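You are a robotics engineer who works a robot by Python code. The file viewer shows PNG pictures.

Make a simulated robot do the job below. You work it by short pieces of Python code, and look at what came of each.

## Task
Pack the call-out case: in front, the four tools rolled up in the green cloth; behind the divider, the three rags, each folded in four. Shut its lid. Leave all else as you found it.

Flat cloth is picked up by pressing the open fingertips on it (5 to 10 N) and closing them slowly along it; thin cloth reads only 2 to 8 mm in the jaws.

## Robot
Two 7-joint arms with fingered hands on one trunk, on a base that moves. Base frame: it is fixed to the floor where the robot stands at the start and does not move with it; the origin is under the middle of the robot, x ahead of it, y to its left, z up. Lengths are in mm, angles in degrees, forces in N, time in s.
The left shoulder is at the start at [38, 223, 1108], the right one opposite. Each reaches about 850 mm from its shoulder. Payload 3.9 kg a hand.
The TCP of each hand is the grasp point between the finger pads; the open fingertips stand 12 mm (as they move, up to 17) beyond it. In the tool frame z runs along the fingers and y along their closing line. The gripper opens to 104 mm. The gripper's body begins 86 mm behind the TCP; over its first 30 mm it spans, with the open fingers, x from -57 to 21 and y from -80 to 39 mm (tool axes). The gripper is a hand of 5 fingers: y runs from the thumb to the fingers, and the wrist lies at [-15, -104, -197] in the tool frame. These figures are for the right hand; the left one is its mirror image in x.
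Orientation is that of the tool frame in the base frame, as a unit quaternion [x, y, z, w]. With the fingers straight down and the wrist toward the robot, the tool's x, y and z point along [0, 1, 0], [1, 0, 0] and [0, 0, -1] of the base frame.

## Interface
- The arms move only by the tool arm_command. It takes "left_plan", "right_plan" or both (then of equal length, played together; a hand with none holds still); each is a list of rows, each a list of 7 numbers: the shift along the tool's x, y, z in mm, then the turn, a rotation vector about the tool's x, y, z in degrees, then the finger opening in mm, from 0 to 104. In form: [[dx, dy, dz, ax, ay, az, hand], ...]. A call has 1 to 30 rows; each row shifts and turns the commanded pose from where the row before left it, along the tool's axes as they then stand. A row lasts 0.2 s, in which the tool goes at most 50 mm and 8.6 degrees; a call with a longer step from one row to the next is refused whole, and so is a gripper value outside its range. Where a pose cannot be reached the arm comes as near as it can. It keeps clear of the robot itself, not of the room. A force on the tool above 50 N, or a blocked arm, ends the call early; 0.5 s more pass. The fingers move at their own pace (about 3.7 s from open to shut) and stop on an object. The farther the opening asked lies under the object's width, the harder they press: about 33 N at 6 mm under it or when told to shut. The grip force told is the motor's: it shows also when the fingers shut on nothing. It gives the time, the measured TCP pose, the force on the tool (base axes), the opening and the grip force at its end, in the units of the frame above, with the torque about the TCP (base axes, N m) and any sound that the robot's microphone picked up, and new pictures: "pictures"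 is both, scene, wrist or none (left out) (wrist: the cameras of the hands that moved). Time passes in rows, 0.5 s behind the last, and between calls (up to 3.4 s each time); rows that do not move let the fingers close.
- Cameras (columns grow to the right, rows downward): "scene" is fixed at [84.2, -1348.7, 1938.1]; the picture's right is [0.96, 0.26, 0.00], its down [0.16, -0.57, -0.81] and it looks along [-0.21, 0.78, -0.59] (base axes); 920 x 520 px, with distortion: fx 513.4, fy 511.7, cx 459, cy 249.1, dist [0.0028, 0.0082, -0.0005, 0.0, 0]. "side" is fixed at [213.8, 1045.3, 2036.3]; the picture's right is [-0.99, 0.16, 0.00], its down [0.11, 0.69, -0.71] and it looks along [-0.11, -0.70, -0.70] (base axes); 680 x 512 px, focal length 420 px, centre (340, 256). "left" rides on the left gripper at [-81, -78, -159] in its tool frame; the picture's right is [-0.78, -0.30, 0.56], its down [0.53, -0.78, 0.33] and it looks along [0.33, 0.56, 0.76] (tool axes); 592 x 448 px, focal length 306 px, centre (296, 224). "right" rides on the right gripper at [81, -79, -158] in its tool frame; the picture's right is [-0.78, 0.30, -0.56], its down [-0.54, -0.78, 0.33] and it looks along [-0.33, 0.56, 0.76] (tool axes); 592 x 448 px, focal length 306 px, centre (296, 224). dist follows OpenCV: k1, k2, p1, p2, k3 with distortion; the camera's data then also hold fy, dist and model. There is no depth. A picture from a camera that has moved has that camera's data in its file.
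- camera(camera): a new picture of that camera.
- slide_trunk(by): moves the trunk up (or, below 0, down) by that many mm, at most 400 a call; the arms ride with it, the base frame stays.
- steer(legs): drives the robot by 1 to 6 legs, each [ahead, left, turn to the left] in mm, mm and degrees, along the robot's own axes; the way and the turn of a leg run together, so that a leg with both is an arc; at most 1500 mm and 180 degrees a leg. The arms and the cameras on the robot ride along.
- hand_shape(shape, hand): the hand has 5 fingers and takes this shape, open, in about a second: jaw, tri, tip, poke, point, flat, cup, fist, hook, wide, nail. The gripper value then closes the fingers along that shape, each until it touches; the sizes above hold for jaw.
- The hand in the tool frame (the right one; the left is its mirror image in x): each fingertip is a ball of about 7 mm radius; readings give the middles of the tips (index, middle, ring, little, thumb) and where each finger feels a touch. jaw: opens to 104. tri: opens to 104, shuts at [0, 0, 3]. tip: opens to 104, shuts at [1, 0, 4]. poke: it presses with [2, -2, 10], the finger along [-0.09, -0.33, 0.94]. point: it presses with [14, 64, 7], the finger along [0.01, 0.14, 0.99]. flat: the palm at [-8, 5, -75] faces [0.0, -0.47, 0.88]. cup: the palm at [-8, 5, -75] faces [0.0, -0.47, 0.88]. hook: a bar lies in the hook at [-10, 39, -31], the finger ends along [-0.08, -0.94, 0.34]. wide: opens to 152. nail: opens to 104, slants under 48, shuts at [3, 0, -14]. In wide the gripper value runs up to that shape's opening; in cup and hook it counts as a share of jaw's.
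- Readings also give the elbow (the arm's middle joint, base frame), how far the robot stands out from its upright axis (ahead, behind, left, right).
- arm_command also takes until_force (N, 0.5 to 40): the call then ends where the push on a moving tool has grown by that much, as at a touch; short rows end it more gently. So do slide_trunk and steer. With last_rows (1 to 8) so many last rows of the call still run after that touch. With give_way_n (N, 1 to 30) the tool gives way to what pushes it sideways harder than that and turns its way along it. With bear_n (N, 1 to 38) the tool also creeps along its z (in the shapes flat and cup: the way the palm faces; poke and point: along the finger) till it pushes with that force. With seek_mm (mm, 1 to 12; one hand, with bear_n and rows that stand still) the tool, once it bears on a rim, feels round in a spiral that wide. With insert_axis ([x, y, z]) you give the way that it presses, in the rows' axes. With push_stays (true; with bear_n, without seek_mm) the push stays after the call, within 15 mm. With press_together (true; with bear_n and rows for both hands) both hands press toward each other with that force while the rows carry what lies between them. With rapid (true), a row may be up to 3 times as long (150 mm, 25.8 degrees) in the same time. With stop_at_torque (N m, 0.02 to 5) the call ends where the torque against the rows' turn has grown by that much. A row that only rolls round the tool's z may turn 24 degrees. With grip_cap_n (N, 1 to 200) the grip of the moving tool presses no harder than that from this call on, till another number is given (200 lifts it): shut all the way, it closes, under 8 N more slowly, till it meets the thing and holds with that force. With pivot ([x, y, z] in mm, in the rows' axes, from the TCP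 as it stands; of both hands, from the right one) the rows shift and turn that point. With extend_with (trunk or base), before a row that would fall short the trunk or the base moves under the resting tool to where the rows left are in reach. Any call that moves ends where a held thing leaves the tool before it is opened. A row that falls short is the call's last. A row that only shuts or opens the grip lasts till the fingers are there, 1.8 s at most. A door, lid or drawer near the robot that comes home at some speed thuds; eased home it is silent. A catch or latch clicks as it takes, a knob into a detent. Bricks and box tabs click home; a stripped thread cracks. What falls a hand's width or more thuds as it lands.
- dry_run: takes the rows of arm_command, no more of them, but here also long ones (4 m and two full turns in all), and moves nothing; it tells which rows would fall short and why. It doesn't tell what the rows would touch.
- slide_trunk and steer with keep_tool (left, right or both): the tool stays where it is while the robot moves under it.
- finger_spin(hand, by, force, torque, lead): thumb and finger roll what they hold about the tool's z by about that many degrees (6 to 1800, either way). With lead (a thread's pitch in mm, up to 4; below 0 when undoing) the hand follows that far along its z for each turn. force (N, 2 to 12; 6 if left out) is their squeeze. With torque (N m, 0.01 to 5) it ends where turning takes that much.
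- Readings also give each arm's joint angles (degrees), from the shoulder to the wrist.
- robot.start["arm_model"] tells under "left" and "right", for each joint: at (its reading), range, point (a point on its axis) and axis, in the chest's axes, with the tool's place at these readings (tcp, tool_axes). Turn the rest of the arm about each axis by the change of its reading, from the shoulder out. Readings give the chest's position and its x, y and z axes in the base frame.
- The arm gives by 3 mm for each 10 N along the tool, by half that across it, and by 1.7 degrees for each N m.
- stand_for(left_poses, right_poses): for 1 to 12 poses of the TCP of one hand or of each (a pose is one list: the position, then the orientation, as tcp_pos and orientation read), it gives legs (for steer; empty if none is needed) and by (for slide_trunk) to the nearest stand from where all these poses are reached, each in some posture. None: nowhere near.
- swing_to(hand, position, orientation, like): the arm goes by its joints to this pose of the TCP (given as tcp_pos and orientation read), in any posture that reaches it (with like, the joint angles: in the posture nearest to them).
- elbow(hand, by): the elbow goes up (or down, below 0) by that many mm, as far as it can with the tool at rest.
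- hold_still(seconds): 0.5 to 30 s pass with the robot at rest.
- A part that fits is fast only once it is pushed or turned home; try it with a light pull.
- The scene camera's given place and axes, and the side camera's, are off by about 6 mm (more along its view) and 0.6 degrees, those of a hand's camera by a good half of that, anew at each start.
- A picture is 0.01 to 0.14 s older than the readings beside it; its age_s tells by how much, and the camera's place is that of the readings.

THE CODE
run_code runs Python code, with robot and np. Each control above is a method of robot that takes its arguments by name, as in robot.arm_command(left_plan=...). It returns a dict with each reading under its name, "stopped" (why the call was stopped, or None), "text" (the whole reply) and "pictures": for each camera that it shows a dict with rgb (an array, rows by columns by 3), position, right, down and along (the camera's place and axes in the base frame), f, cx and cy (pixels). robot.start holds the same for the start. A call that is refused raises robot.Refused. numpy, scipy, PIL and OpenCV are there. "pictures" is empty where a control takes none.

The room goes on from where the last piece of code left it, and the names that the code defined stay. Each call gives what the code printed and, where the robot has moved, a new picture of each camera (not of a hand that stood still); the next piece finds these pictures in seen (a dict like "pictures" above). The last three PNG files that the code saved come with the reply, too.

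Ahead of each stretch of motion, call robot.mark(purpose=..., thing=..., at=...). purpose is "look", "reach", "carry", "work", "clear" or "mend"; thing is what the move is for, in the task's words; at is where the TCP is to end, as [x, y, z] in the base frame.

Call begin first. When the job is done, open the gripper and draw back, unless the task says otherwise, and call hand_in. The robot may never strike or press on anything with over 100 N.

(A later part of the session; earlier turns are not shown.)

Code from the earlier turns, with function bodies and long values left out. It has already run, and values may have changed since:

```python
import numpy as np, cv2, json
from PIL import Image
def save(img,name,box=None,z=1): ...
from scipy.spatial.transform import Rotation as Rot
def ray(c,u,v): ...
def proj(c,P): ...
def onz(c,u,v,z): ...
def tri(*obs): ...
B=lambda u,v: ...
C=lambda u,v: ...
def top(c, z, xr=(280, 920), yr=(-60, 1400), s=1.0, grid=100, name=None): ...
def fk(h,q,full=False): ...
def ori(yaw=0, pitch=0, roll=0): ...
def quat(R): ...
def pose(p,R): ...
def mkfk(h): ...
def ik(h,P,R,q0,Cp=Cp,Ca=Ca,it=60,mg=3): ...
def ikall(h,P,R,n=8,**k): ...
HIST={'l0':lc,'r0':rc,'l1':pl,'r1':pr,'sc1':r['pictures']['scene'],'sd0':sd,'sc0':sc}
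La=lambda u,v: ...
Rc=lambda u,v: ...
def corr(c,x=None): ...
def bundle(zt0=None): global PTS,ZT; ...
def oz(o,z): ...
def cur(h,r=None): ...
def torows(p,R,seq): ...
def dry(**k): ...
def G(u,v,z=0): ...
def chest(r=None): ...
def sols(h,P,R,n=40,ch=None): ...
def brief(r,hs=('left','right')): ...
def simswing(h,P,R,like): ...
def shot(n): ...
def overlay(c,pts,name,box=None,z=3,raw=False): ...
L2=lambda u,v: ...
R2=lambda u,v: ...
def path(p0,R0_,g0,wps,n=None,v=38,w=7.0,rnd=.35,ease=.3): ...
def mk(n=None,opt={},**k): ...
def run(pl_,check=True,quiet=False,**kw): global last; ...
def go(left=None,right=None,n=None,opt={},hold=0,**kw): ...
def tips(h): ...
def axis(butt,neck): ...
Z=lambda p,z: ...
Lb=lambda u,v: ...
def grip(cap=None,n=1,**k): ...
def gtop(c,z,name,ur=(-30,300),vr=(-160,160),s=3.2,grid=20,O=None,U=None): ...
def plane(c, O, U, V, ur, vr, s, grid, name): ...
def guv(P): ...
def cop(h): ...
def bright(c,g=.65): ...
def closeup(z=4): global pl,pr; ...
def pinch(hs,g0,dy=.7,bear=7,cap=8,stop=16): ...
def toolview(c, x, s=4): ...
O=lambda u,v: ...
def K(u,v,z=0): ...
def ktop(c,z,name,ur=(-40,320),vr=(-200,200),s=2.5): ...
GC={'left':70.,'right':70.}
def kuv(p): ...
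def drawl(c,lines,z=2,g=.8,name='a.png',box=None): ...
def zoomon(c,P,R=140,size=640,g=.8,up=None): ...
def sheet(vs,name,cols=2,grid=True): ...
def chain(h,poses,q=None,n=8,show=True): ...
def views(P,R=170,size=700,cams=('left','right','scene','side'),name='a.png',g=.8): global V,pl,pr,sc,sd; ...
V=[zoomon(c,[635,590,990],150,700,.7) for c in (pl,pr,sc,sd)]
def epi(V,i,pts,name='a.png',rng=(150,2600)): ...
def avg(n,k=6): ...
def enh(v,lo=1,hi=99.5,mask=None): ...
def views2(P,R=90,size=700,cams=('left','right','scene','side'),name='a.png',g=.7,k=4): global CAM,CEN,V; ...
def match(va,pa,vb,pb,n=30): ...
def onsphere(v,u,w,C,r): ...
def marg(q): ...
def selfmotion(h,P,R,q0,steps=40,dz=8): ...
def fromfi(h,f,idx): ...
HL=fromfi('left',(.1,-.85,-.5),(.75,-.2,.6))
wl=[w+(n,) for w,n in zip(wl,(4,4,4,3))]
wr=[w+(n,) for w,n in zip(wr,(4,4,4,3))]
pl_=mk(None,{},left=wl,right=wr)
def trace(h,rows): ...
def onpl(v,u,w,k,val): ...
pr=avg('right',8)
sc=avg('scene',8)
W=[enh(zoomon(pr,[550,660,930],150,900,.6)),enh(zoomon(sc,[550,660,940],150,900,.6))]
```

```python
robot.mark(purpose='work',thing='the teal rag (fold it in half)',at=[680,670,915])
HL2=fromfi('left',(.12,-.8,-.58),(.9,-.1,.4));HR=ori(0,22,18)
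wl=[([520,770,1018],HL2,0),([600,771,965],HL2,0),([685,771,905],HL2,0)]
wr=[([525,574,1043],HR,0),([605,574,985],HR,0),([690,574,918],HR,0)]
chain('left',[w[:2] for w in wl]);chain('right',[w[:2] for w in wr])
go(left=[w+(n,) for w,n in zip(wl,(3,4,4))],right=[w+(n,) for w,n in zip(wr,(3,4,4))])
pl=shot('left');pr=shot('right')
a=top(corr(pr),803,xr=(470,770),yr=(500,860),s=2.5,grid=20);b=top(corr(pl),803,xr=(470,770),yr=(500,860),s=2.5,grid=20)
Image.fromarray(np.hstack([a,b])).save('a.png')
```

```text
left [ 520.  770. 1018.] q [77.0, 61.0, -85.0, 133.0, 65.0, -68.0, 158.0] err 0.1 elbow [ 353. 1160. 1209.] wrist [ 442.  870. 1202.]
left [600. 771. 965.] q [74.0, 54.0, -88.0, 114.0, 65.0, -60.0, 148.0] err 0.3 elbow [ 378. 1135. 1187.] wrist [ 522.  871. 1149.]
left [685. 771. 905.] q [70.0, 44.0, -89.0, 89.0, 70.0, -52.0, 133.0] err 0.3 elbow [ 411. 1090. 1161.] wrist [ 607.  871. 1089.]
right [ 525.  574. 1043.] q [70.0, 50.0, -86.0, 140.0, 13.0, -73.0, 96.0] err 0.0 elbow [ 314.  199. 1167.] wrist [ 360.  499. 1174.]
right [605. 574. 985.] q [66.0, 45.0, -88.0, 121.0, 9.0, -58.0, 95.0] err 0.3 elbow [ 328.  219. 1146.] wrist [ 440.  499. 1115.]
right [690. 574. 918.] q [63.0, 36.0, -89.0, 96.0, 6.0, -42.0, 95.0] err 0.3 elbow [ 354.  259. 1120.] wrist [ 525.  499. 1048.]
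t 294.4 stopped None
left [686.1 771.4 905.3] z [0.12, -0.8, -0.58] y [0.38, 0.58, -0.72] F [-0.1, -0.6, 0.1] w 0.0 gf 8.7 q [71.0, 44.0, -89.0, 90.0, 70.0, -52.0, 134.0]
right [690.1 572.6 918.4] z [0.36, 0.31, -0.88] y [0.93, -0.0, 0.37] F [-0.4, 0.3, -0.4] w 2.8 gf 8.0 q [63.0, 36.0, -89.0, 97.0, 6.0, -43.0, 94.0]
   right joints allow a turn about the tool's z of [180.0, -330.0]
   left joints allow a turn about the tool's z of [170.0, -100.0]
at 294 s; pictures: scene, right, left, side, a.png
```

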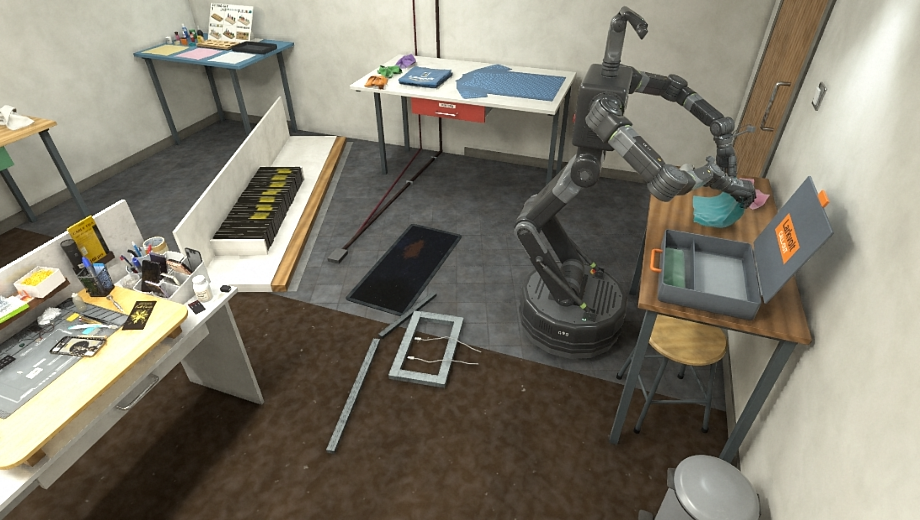

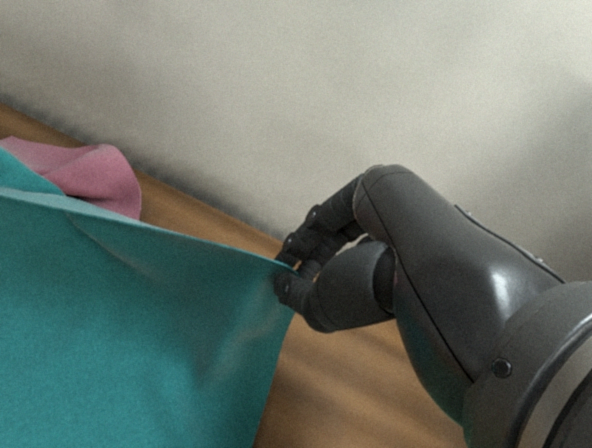

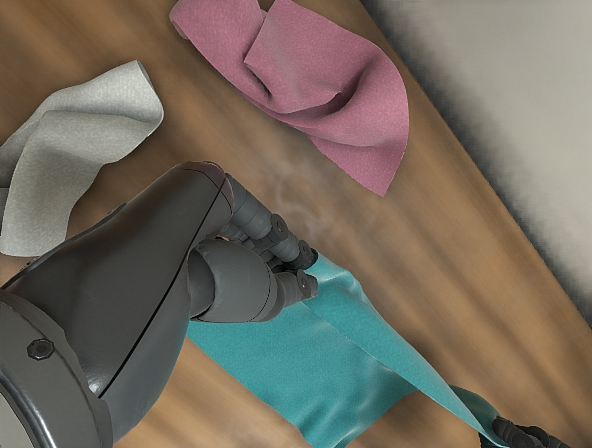

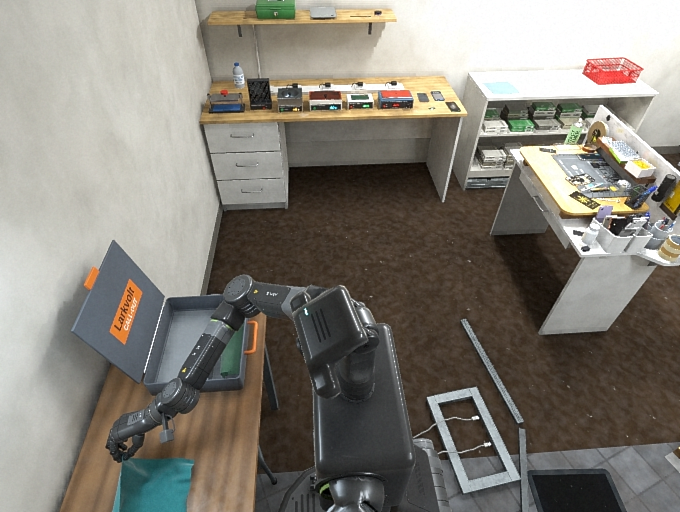

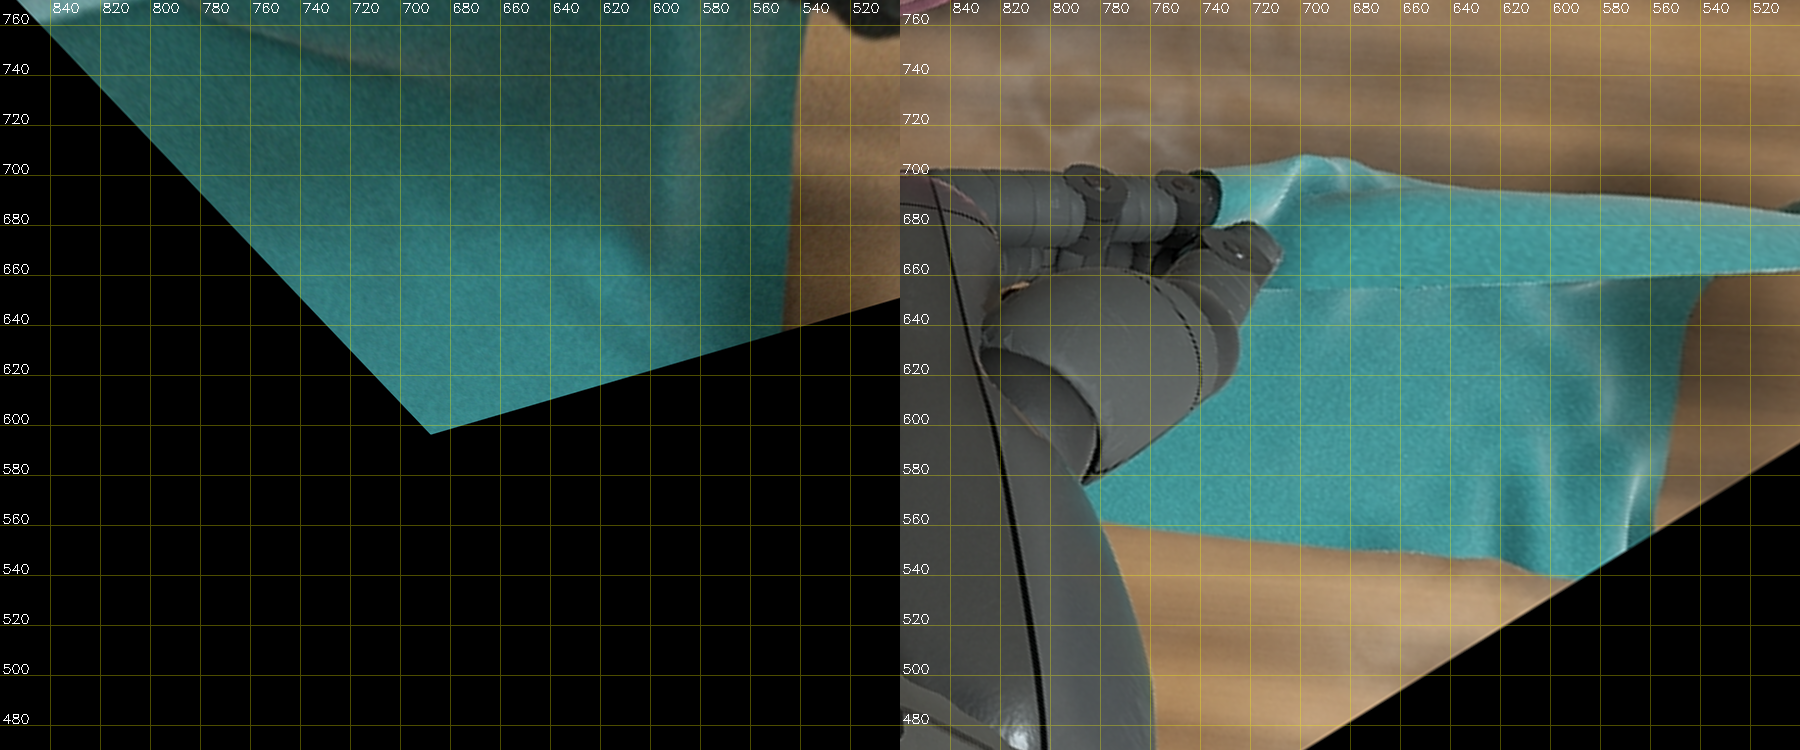

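```python
HIST['l9']=pl
sc=avg('scene',8);sd=avg('side',6)
a=top(corr(sc),803,xr=(470,770),yr=(500,860),s=2.5,grid=20);b=top(corr(sd),803,xr=(470,770),yr=(500,860),s=2.5,grid=20)
Image.fromarray(np.hstack([a,b])).save('a.png')
W=[enh(zoomon(sc,[620,680,840],170,900,.7)),enh(zoomon(pl,[680,770,890],90,900,.7))];sheet(W,'b.png')
```

```text
at 294 s; pictures: a.png, b.png
```

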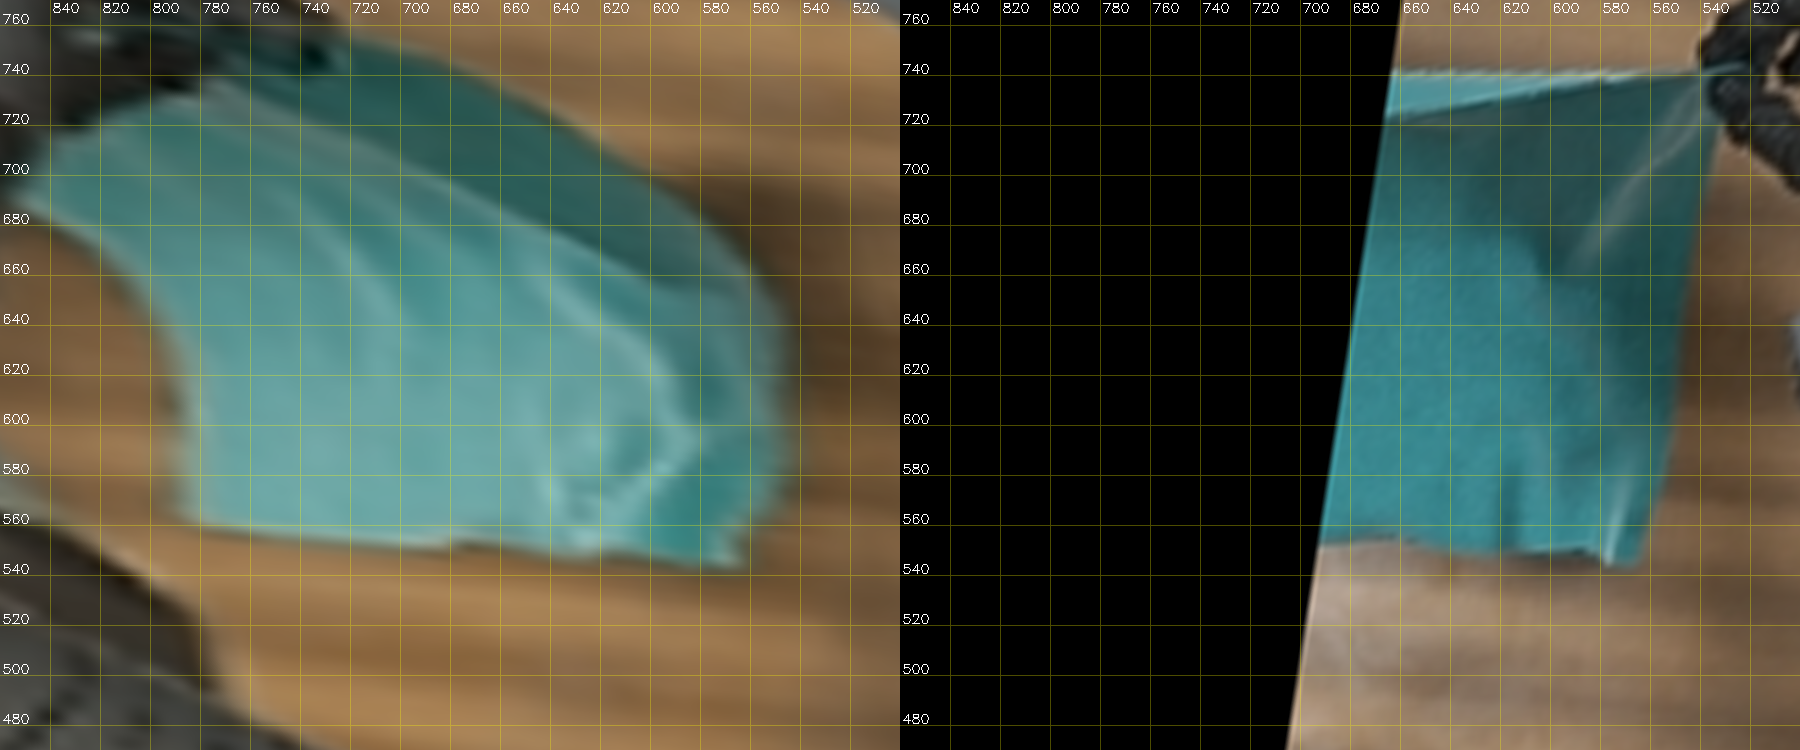

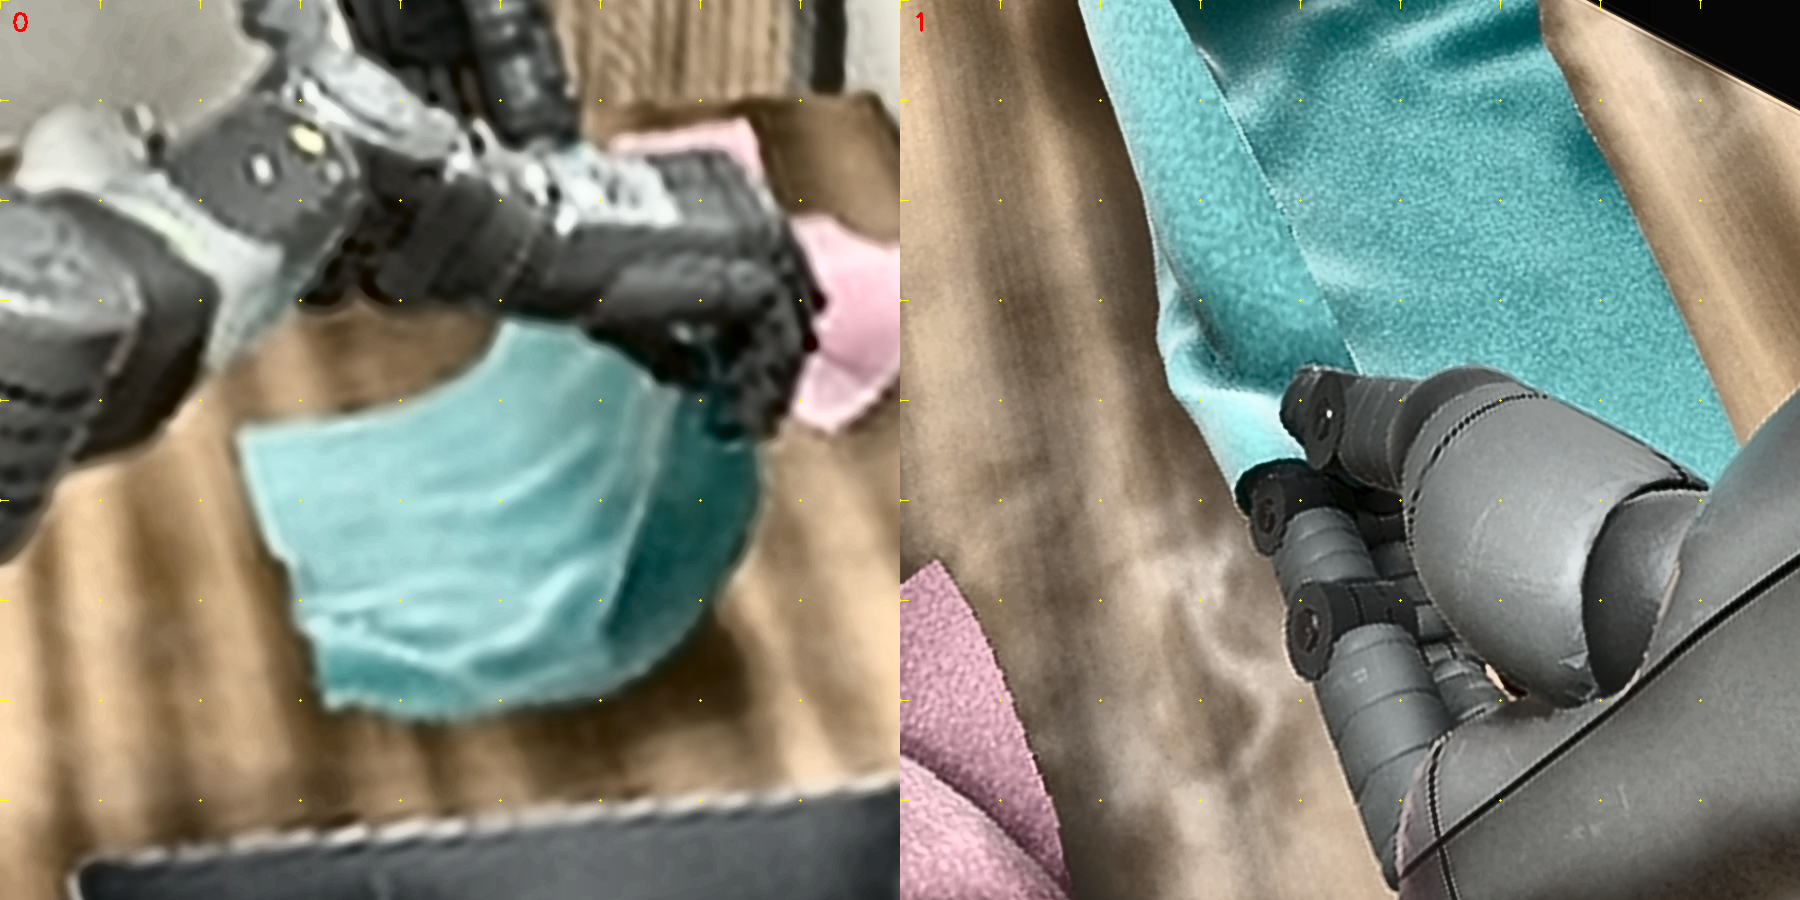

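```python
robot.mark(purpose='work',thing='the teal rag (fold it in half)',at=[572,672,826])
EL=fromfi('left',(.1,-.74,-.66),(1,-.03,.2));ER=ori(-4,35,12)
wl=[([635,771,880],HL2,0,3),([583,770,834],EL,0,4)]
wr=[([625,574,882],ori(-2,28,15),0,3),([563,573,822],ER,0,4)]
chain('left',[w[:2] for w in wl]);chain('right',[w[:2] for w in wr])
go(left=wl,right=wr)
print(tips('left'),tips('right'))
def tops(z=806,xr=(500,740),yr=(510,830),s=2.7,cams=('left','right','scene','side'),k=3,name='a.png',g=.75):
    global CAM
    CAM={c:avg(c,k) for c in cams};ims=[top(corr(bright(CAM[c],g)),z,xr=xr,yr=yr,s=s,grid=20) for c in cams]
    if len(ims)%2:ims.append(ims[0]*0)
    Image.fromarray(np.vstack([np.hstack(ims[i:i+2]) for i in range(0,len(ims),2)])).save(name)
tops()
views2([590,680,820],150,k=2,name='b.png')
```

```text
left [635. 771. 880.] q [67.0, 48.0, -91.0, 100.0, 61.0, -50.0, 142.0] err 0.1 elbow [ 392. 1110. 1152.] wrist [ 557.  871. 1064.]
left [583. 770. 834.] q [64.0, 46.0, -93.0, 102.0, 61.0, -58.0, 154.0] err 0.1 elbow [ 395. 1099. 1136.] wrist [ 531.  847. 1037.]
right [625. 574. 882.] q [50.0, 38.0, -88.0, 107.0, -17.0, -54.0, 103.0] err 0.0 elbow [ 315.  251. 1073.] wrist [443. 515. 998.]
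right [563. 573. 822.] q [37.0, 36.0, -91.0, 105.0, -41.0, -64.0, 112.0] err 0.0 elbow [ 272.  263. 1024.] wrist [365. 531. 918.]
t 296.5 stopped None
left [582.8 770.  833.3] z [0.1, -0.75, -0.66] y [0.17, 0.67, -0.73] F [-0.2, -0.5, 0.1] w 0.0 gf 8.2 q [64.0, 46.0, -94.0, 102.0, 61.0, -58.0, 155.0]
right [563.5 573.2 822.2] z [0.57, 0.17, -0.8] y [0.82, -0.05, 0.57] F [-0.3, 0.2, -0.2] w 2.8 gf 8.1 q [37.0, 36.0, -92.0, 105.0, -41.0, -64.0, 112.0]
   right joints allow a turn about the tool's z of [150.0, -320.0]
   left joints allow a turn about the tool's z of [90.0, -100.0]
[[591.2 769.3 827.8]
 [572.9 770.7 825.5]
 [555.4 771.  828.3]
 [540.  781.4 831.3]
 [582.5 763.5 834. ]] [[570.9 579.1 823.6]
 [570.1 562.  821.1]
 [565.8 546.2 818.7]
 [562.  528.8 826.5]
 [560.1 574.7 817.7]]
at 297 s; pictures: scene, right, left, side, a.png, b.png
```

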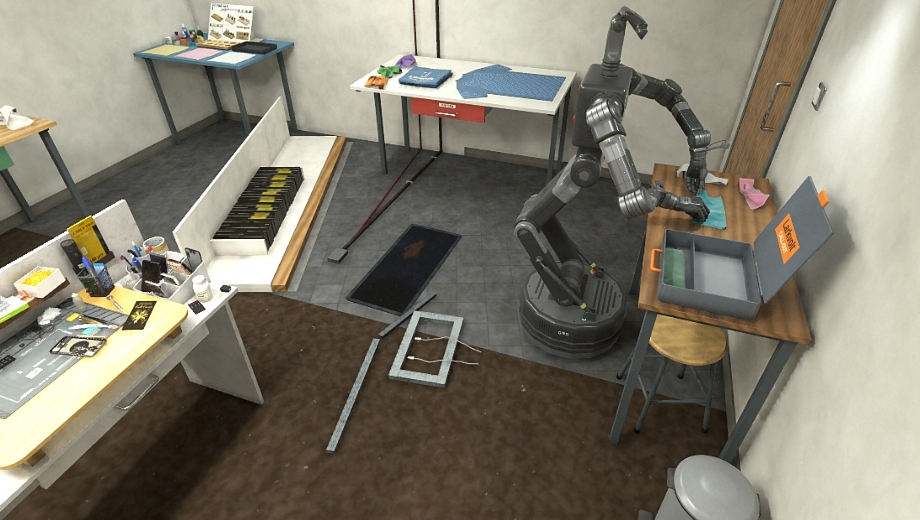

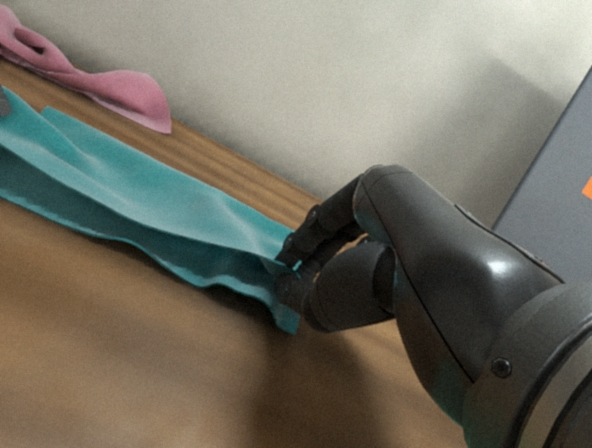

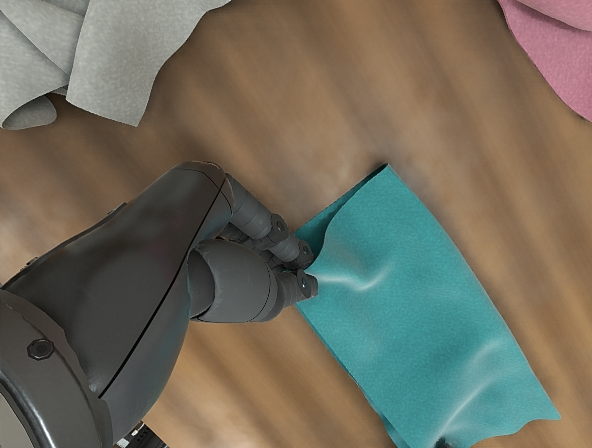

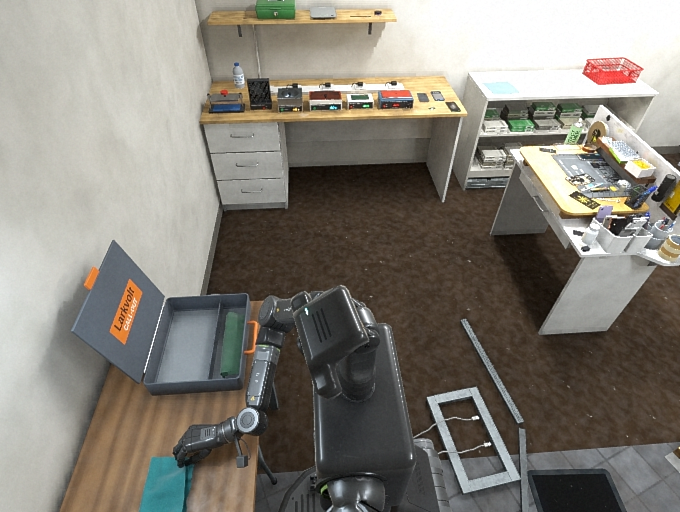

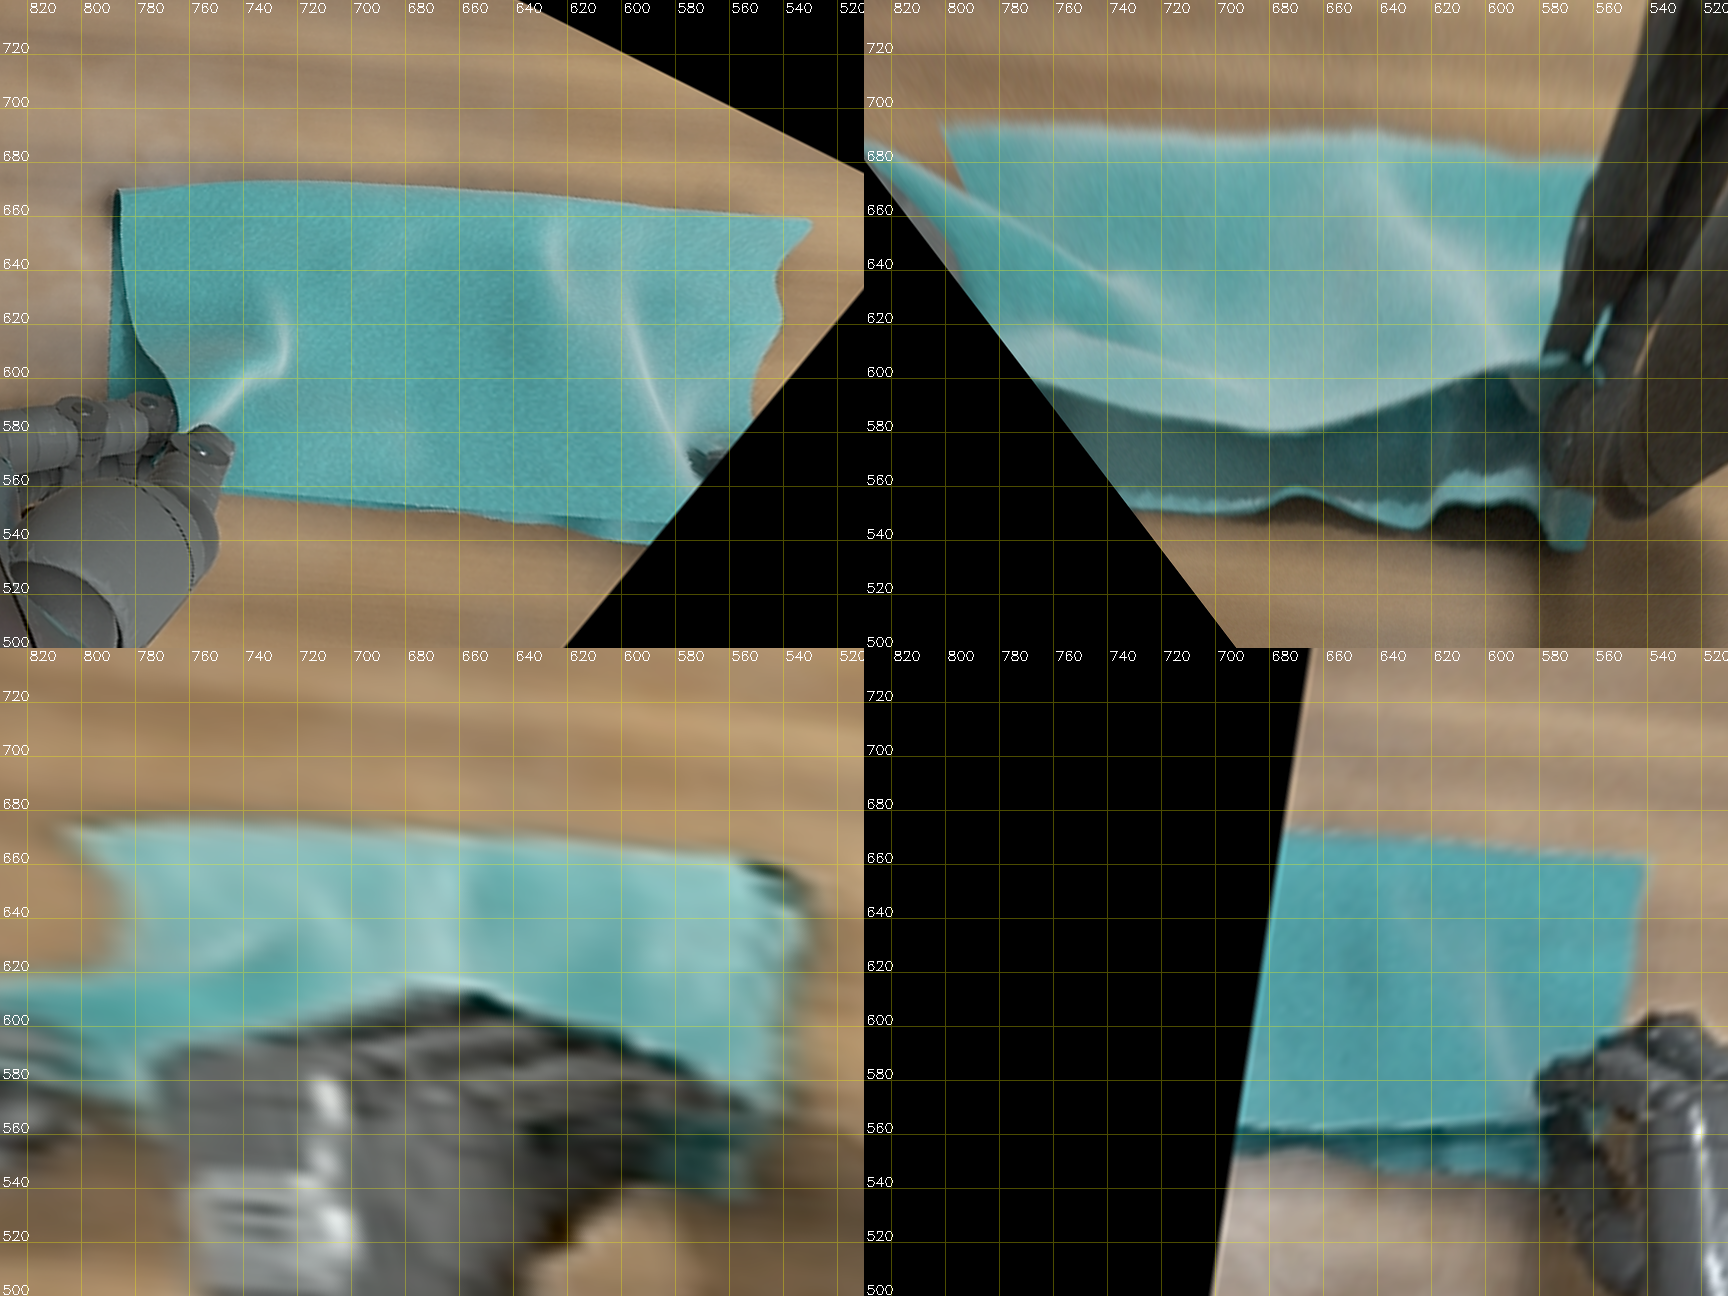

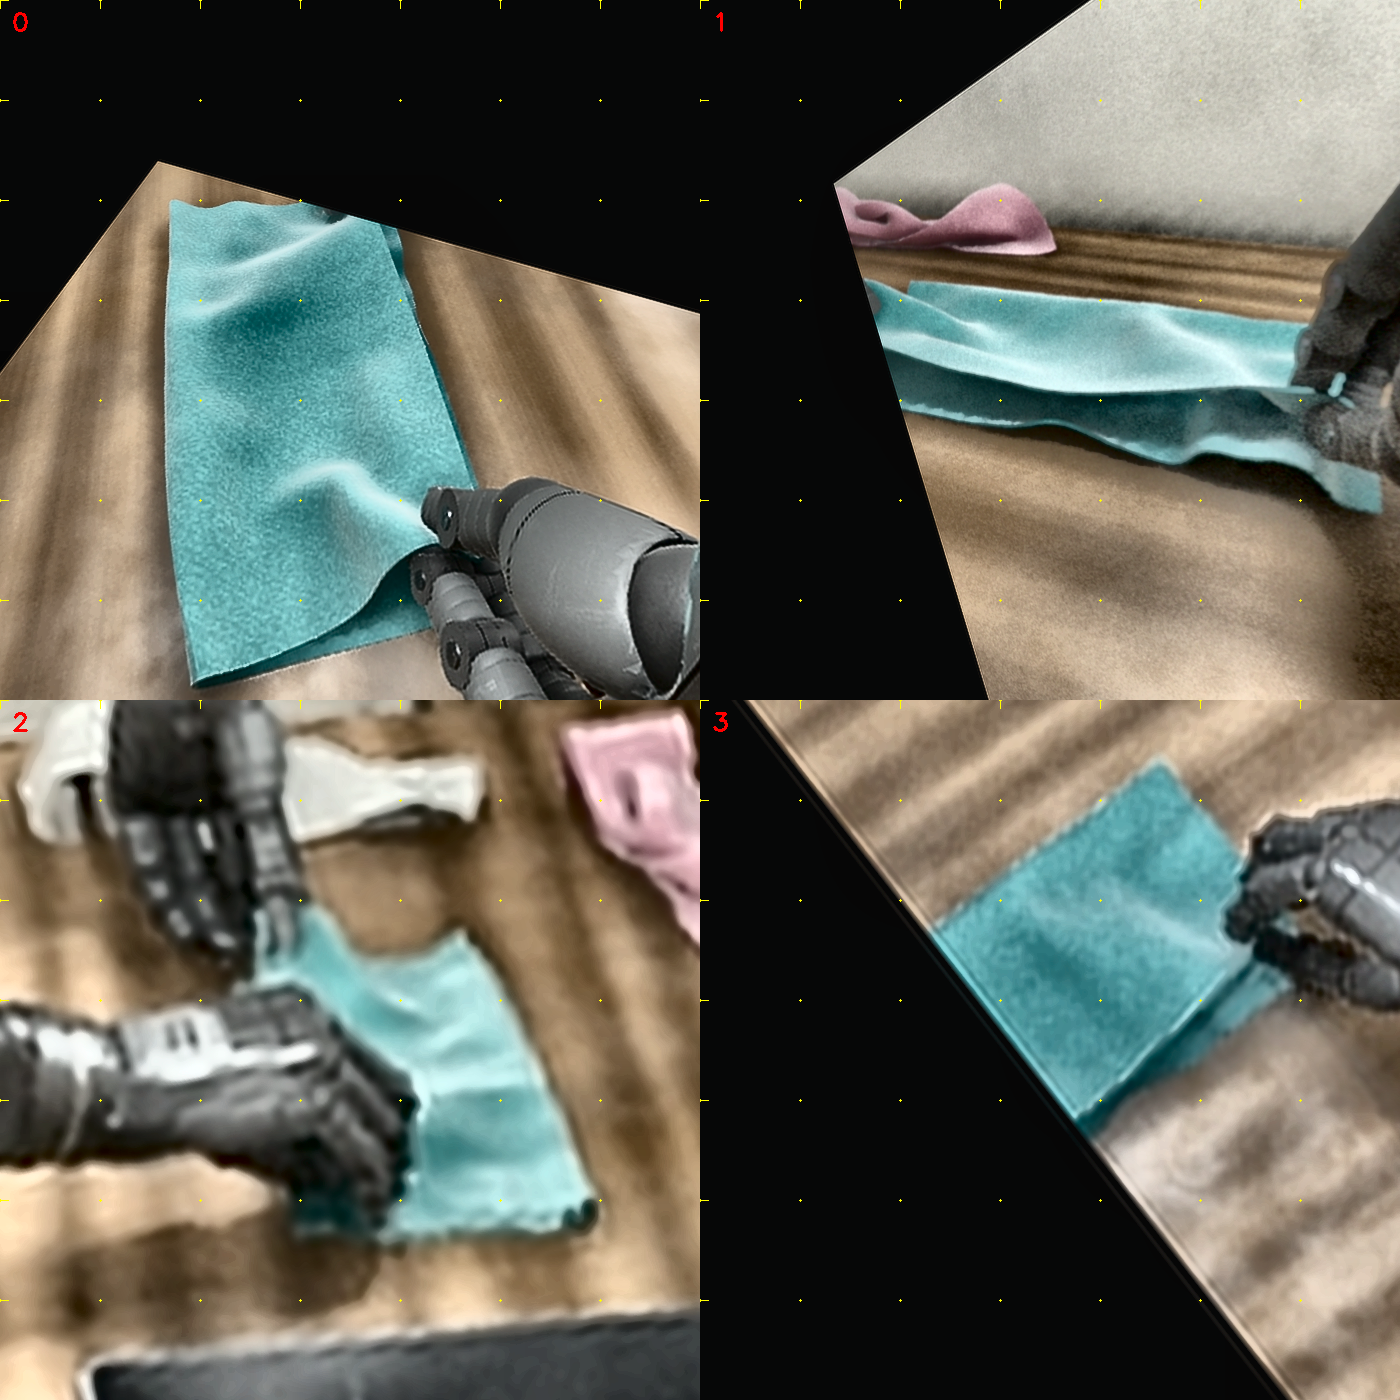

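```python
robot.mark(purpose='clear',thing='the teal rag',at=[612,667,875])
GC['left']=GC['right']=26
wl=[([577,765,840],EL,26,3),([565,800,848],EL,30,3),([560,835,930],EL,46,4)]
wr=[([556,573,827],ER,26,3),([528,571,832],ER,30,3),([545,590,895],ori(15,22,8),46,4)]
go(left=wl,right=wr,opt=dict(ease=0.1),quiet=True)
go(left=[([555,850,960],EL,46)],right=[([608,660,885],ori(85,.5,0),46)])
tops()
views2([600,670,815],150,k=2,name='b.png')
```

```text
t 302.9 stopped None
left [554.2 850.1 959.2] z [0.1, -0.75, -0.66] y [0.17, 0.66, -0.73] F [-0.1, -0.5, 0.1] w 45.6 gf 0.1 q [75.0, 65.0, -88.0, 120.0, 75.0, -68.0, 147.0]
right [608.2 660.6 884.7] z [0.01, 0.01, -1.0] y [0.08, 1.0, 0.01] F [0.2, 0.1, -0.1] w 46.0 gf 0.1 q [102.0, 4.0, -147.0, 75.0, 9.0, 27.0, 85.0]
   right joints allow a turn about the tool's z of [20.0, -70.0]
   left joints allow a turn about the tool's z of [90.0, -100.0]
at 303 s; pictures: scene, right, left, side, a.png, b.png
```

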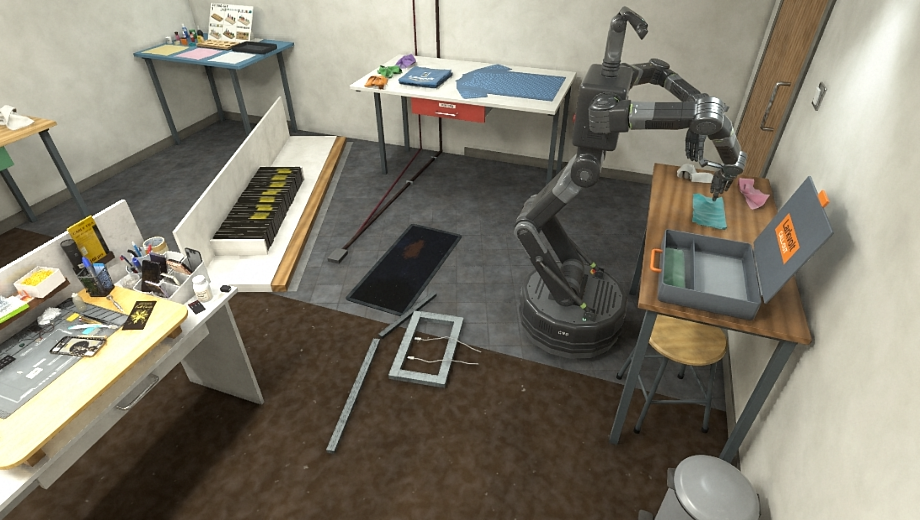

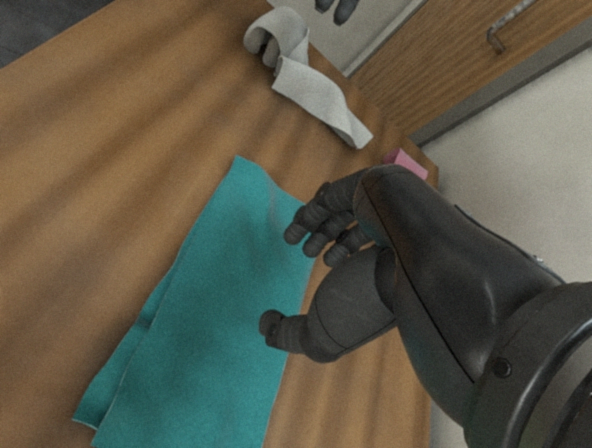

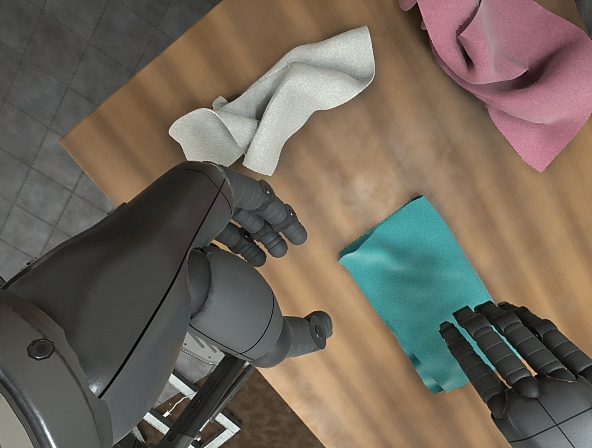

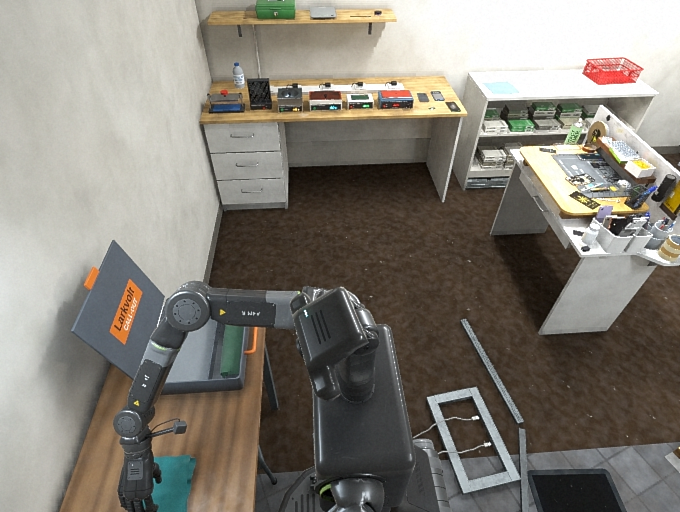

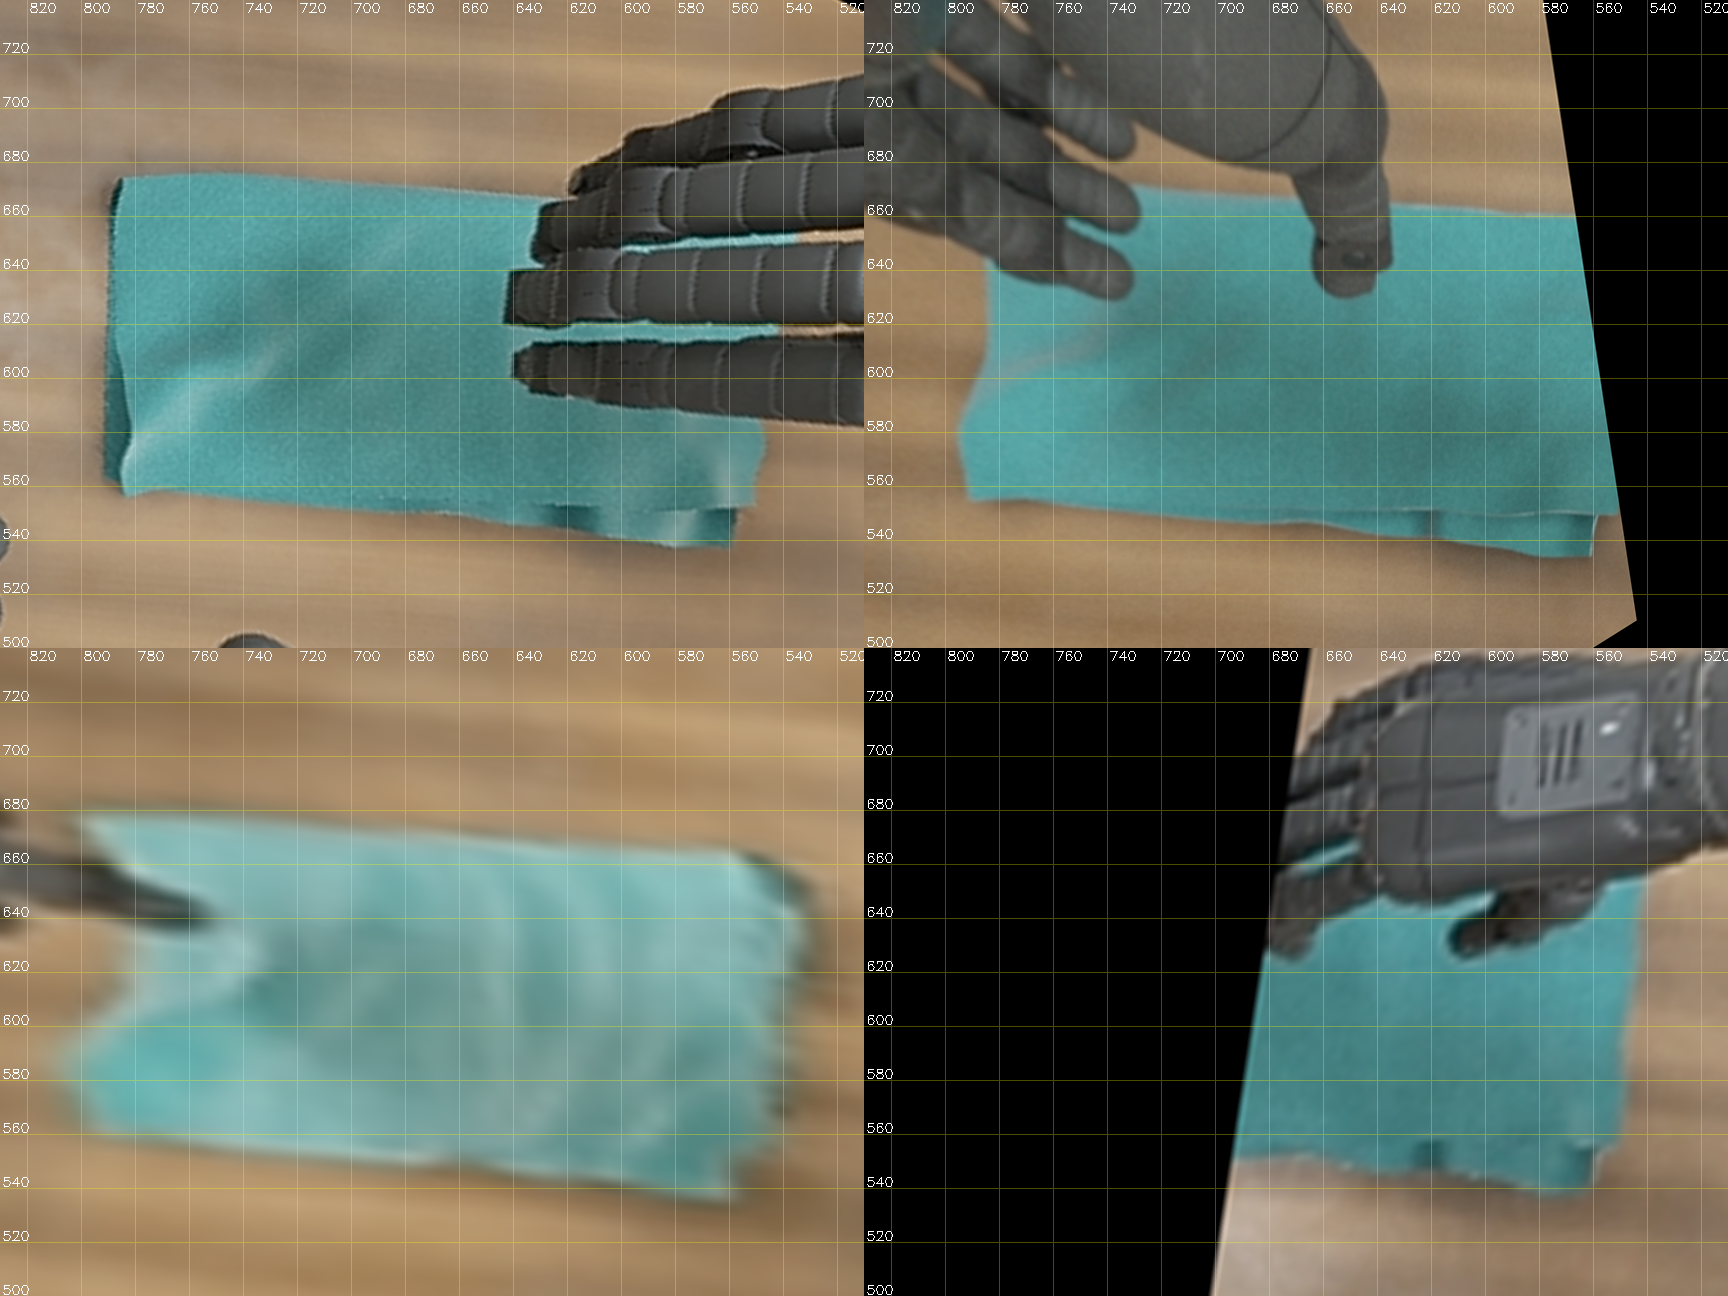

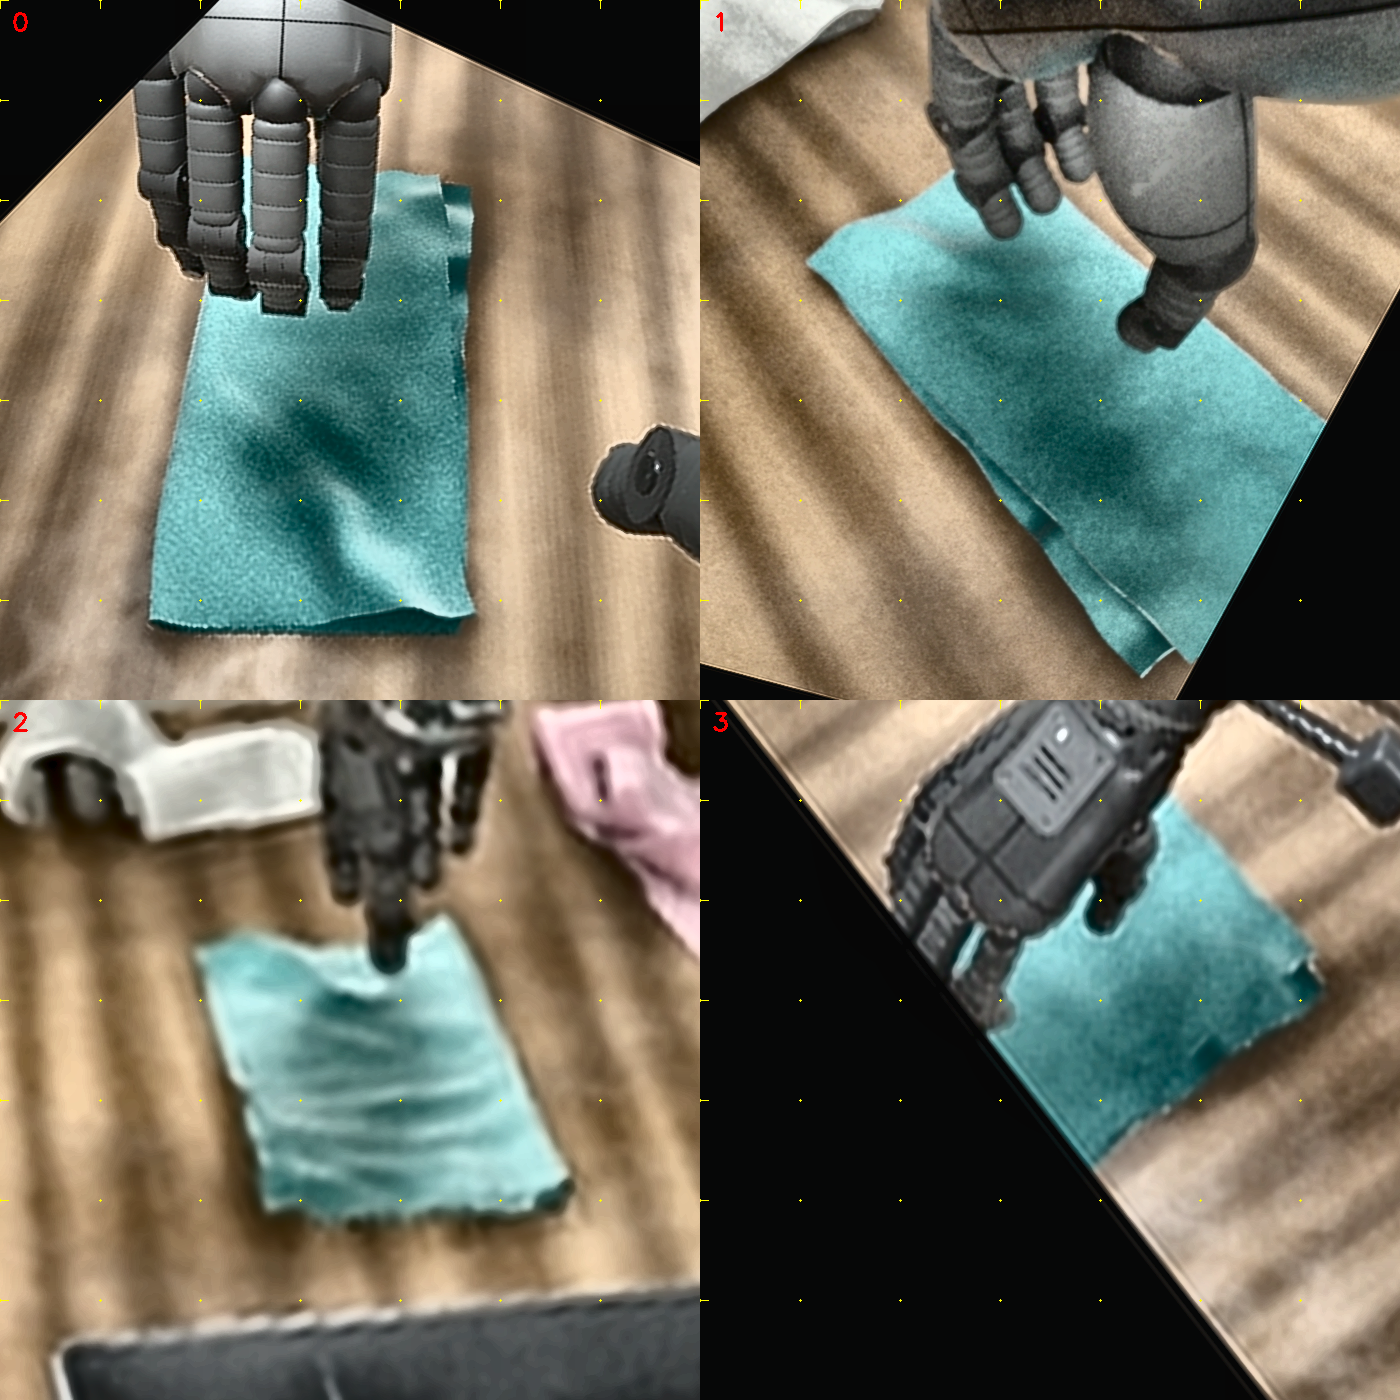

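```python
HIST['l10']=CAM['left'];HIST['r10']=CAM['right']
RP=ori(85.5,.5,0)
print(dry(right=[([606,668,814],RP),([606,660,930],RP),([590,480,1010],ori(40,10,0)),(K(240,-88,200),ori(-4.5,20,0)),(K(255,-88,105),ori(-4.5,20,0)),(K(165,-88,25),ori(-4.5,25,0))])['text'])
robot.mark(purpose='reach',thing='the teal rag (second fold)',at=[606,668,814])
go(right=[([606,668,819],RP,46)],opt=dict(v=22),quiet=True)
pinch(['right'],46,dy=0,bear=7)
views2([606,668,820],130,k=2)
```

```text
every row is in reach
right fingertips at the last pose, as now bent (base frame): [[576.0, 98.0, 833.0], [575.0, 81.0, 833.0], [572.0, 64.0, 837.0], [567.0, 49.0, 849.0], [520.0, 96.0, 808.0]]
t 308.1 stopped None
right [606.6 669.4 811.3] z [0.0, 0.02, -1.0] y [0.08, 1.0, 0.02] F [-0.2, 1.1, 3.8] w 16.8 gf 7.5 q [87.0, 5.0, -138.0, 64.0, -9.0, 27.0, 92.0]
   right joints allow a turn about the tool's z of [180.0, -40.0]
   left_mean force [0.11, -0.34, 0.1]
   right_mean force [-0.13, 1.44, 5.21]
right [[6.8, 12.1, 2.2], [-11.3, 13.1, 3.6], [-28.9, 11.0, -1.2], [-43.0, 12.7, -12.2], [1.3, -6.4, -0.3]]
at 308 s; pictures: scene, right, side, a.png
```

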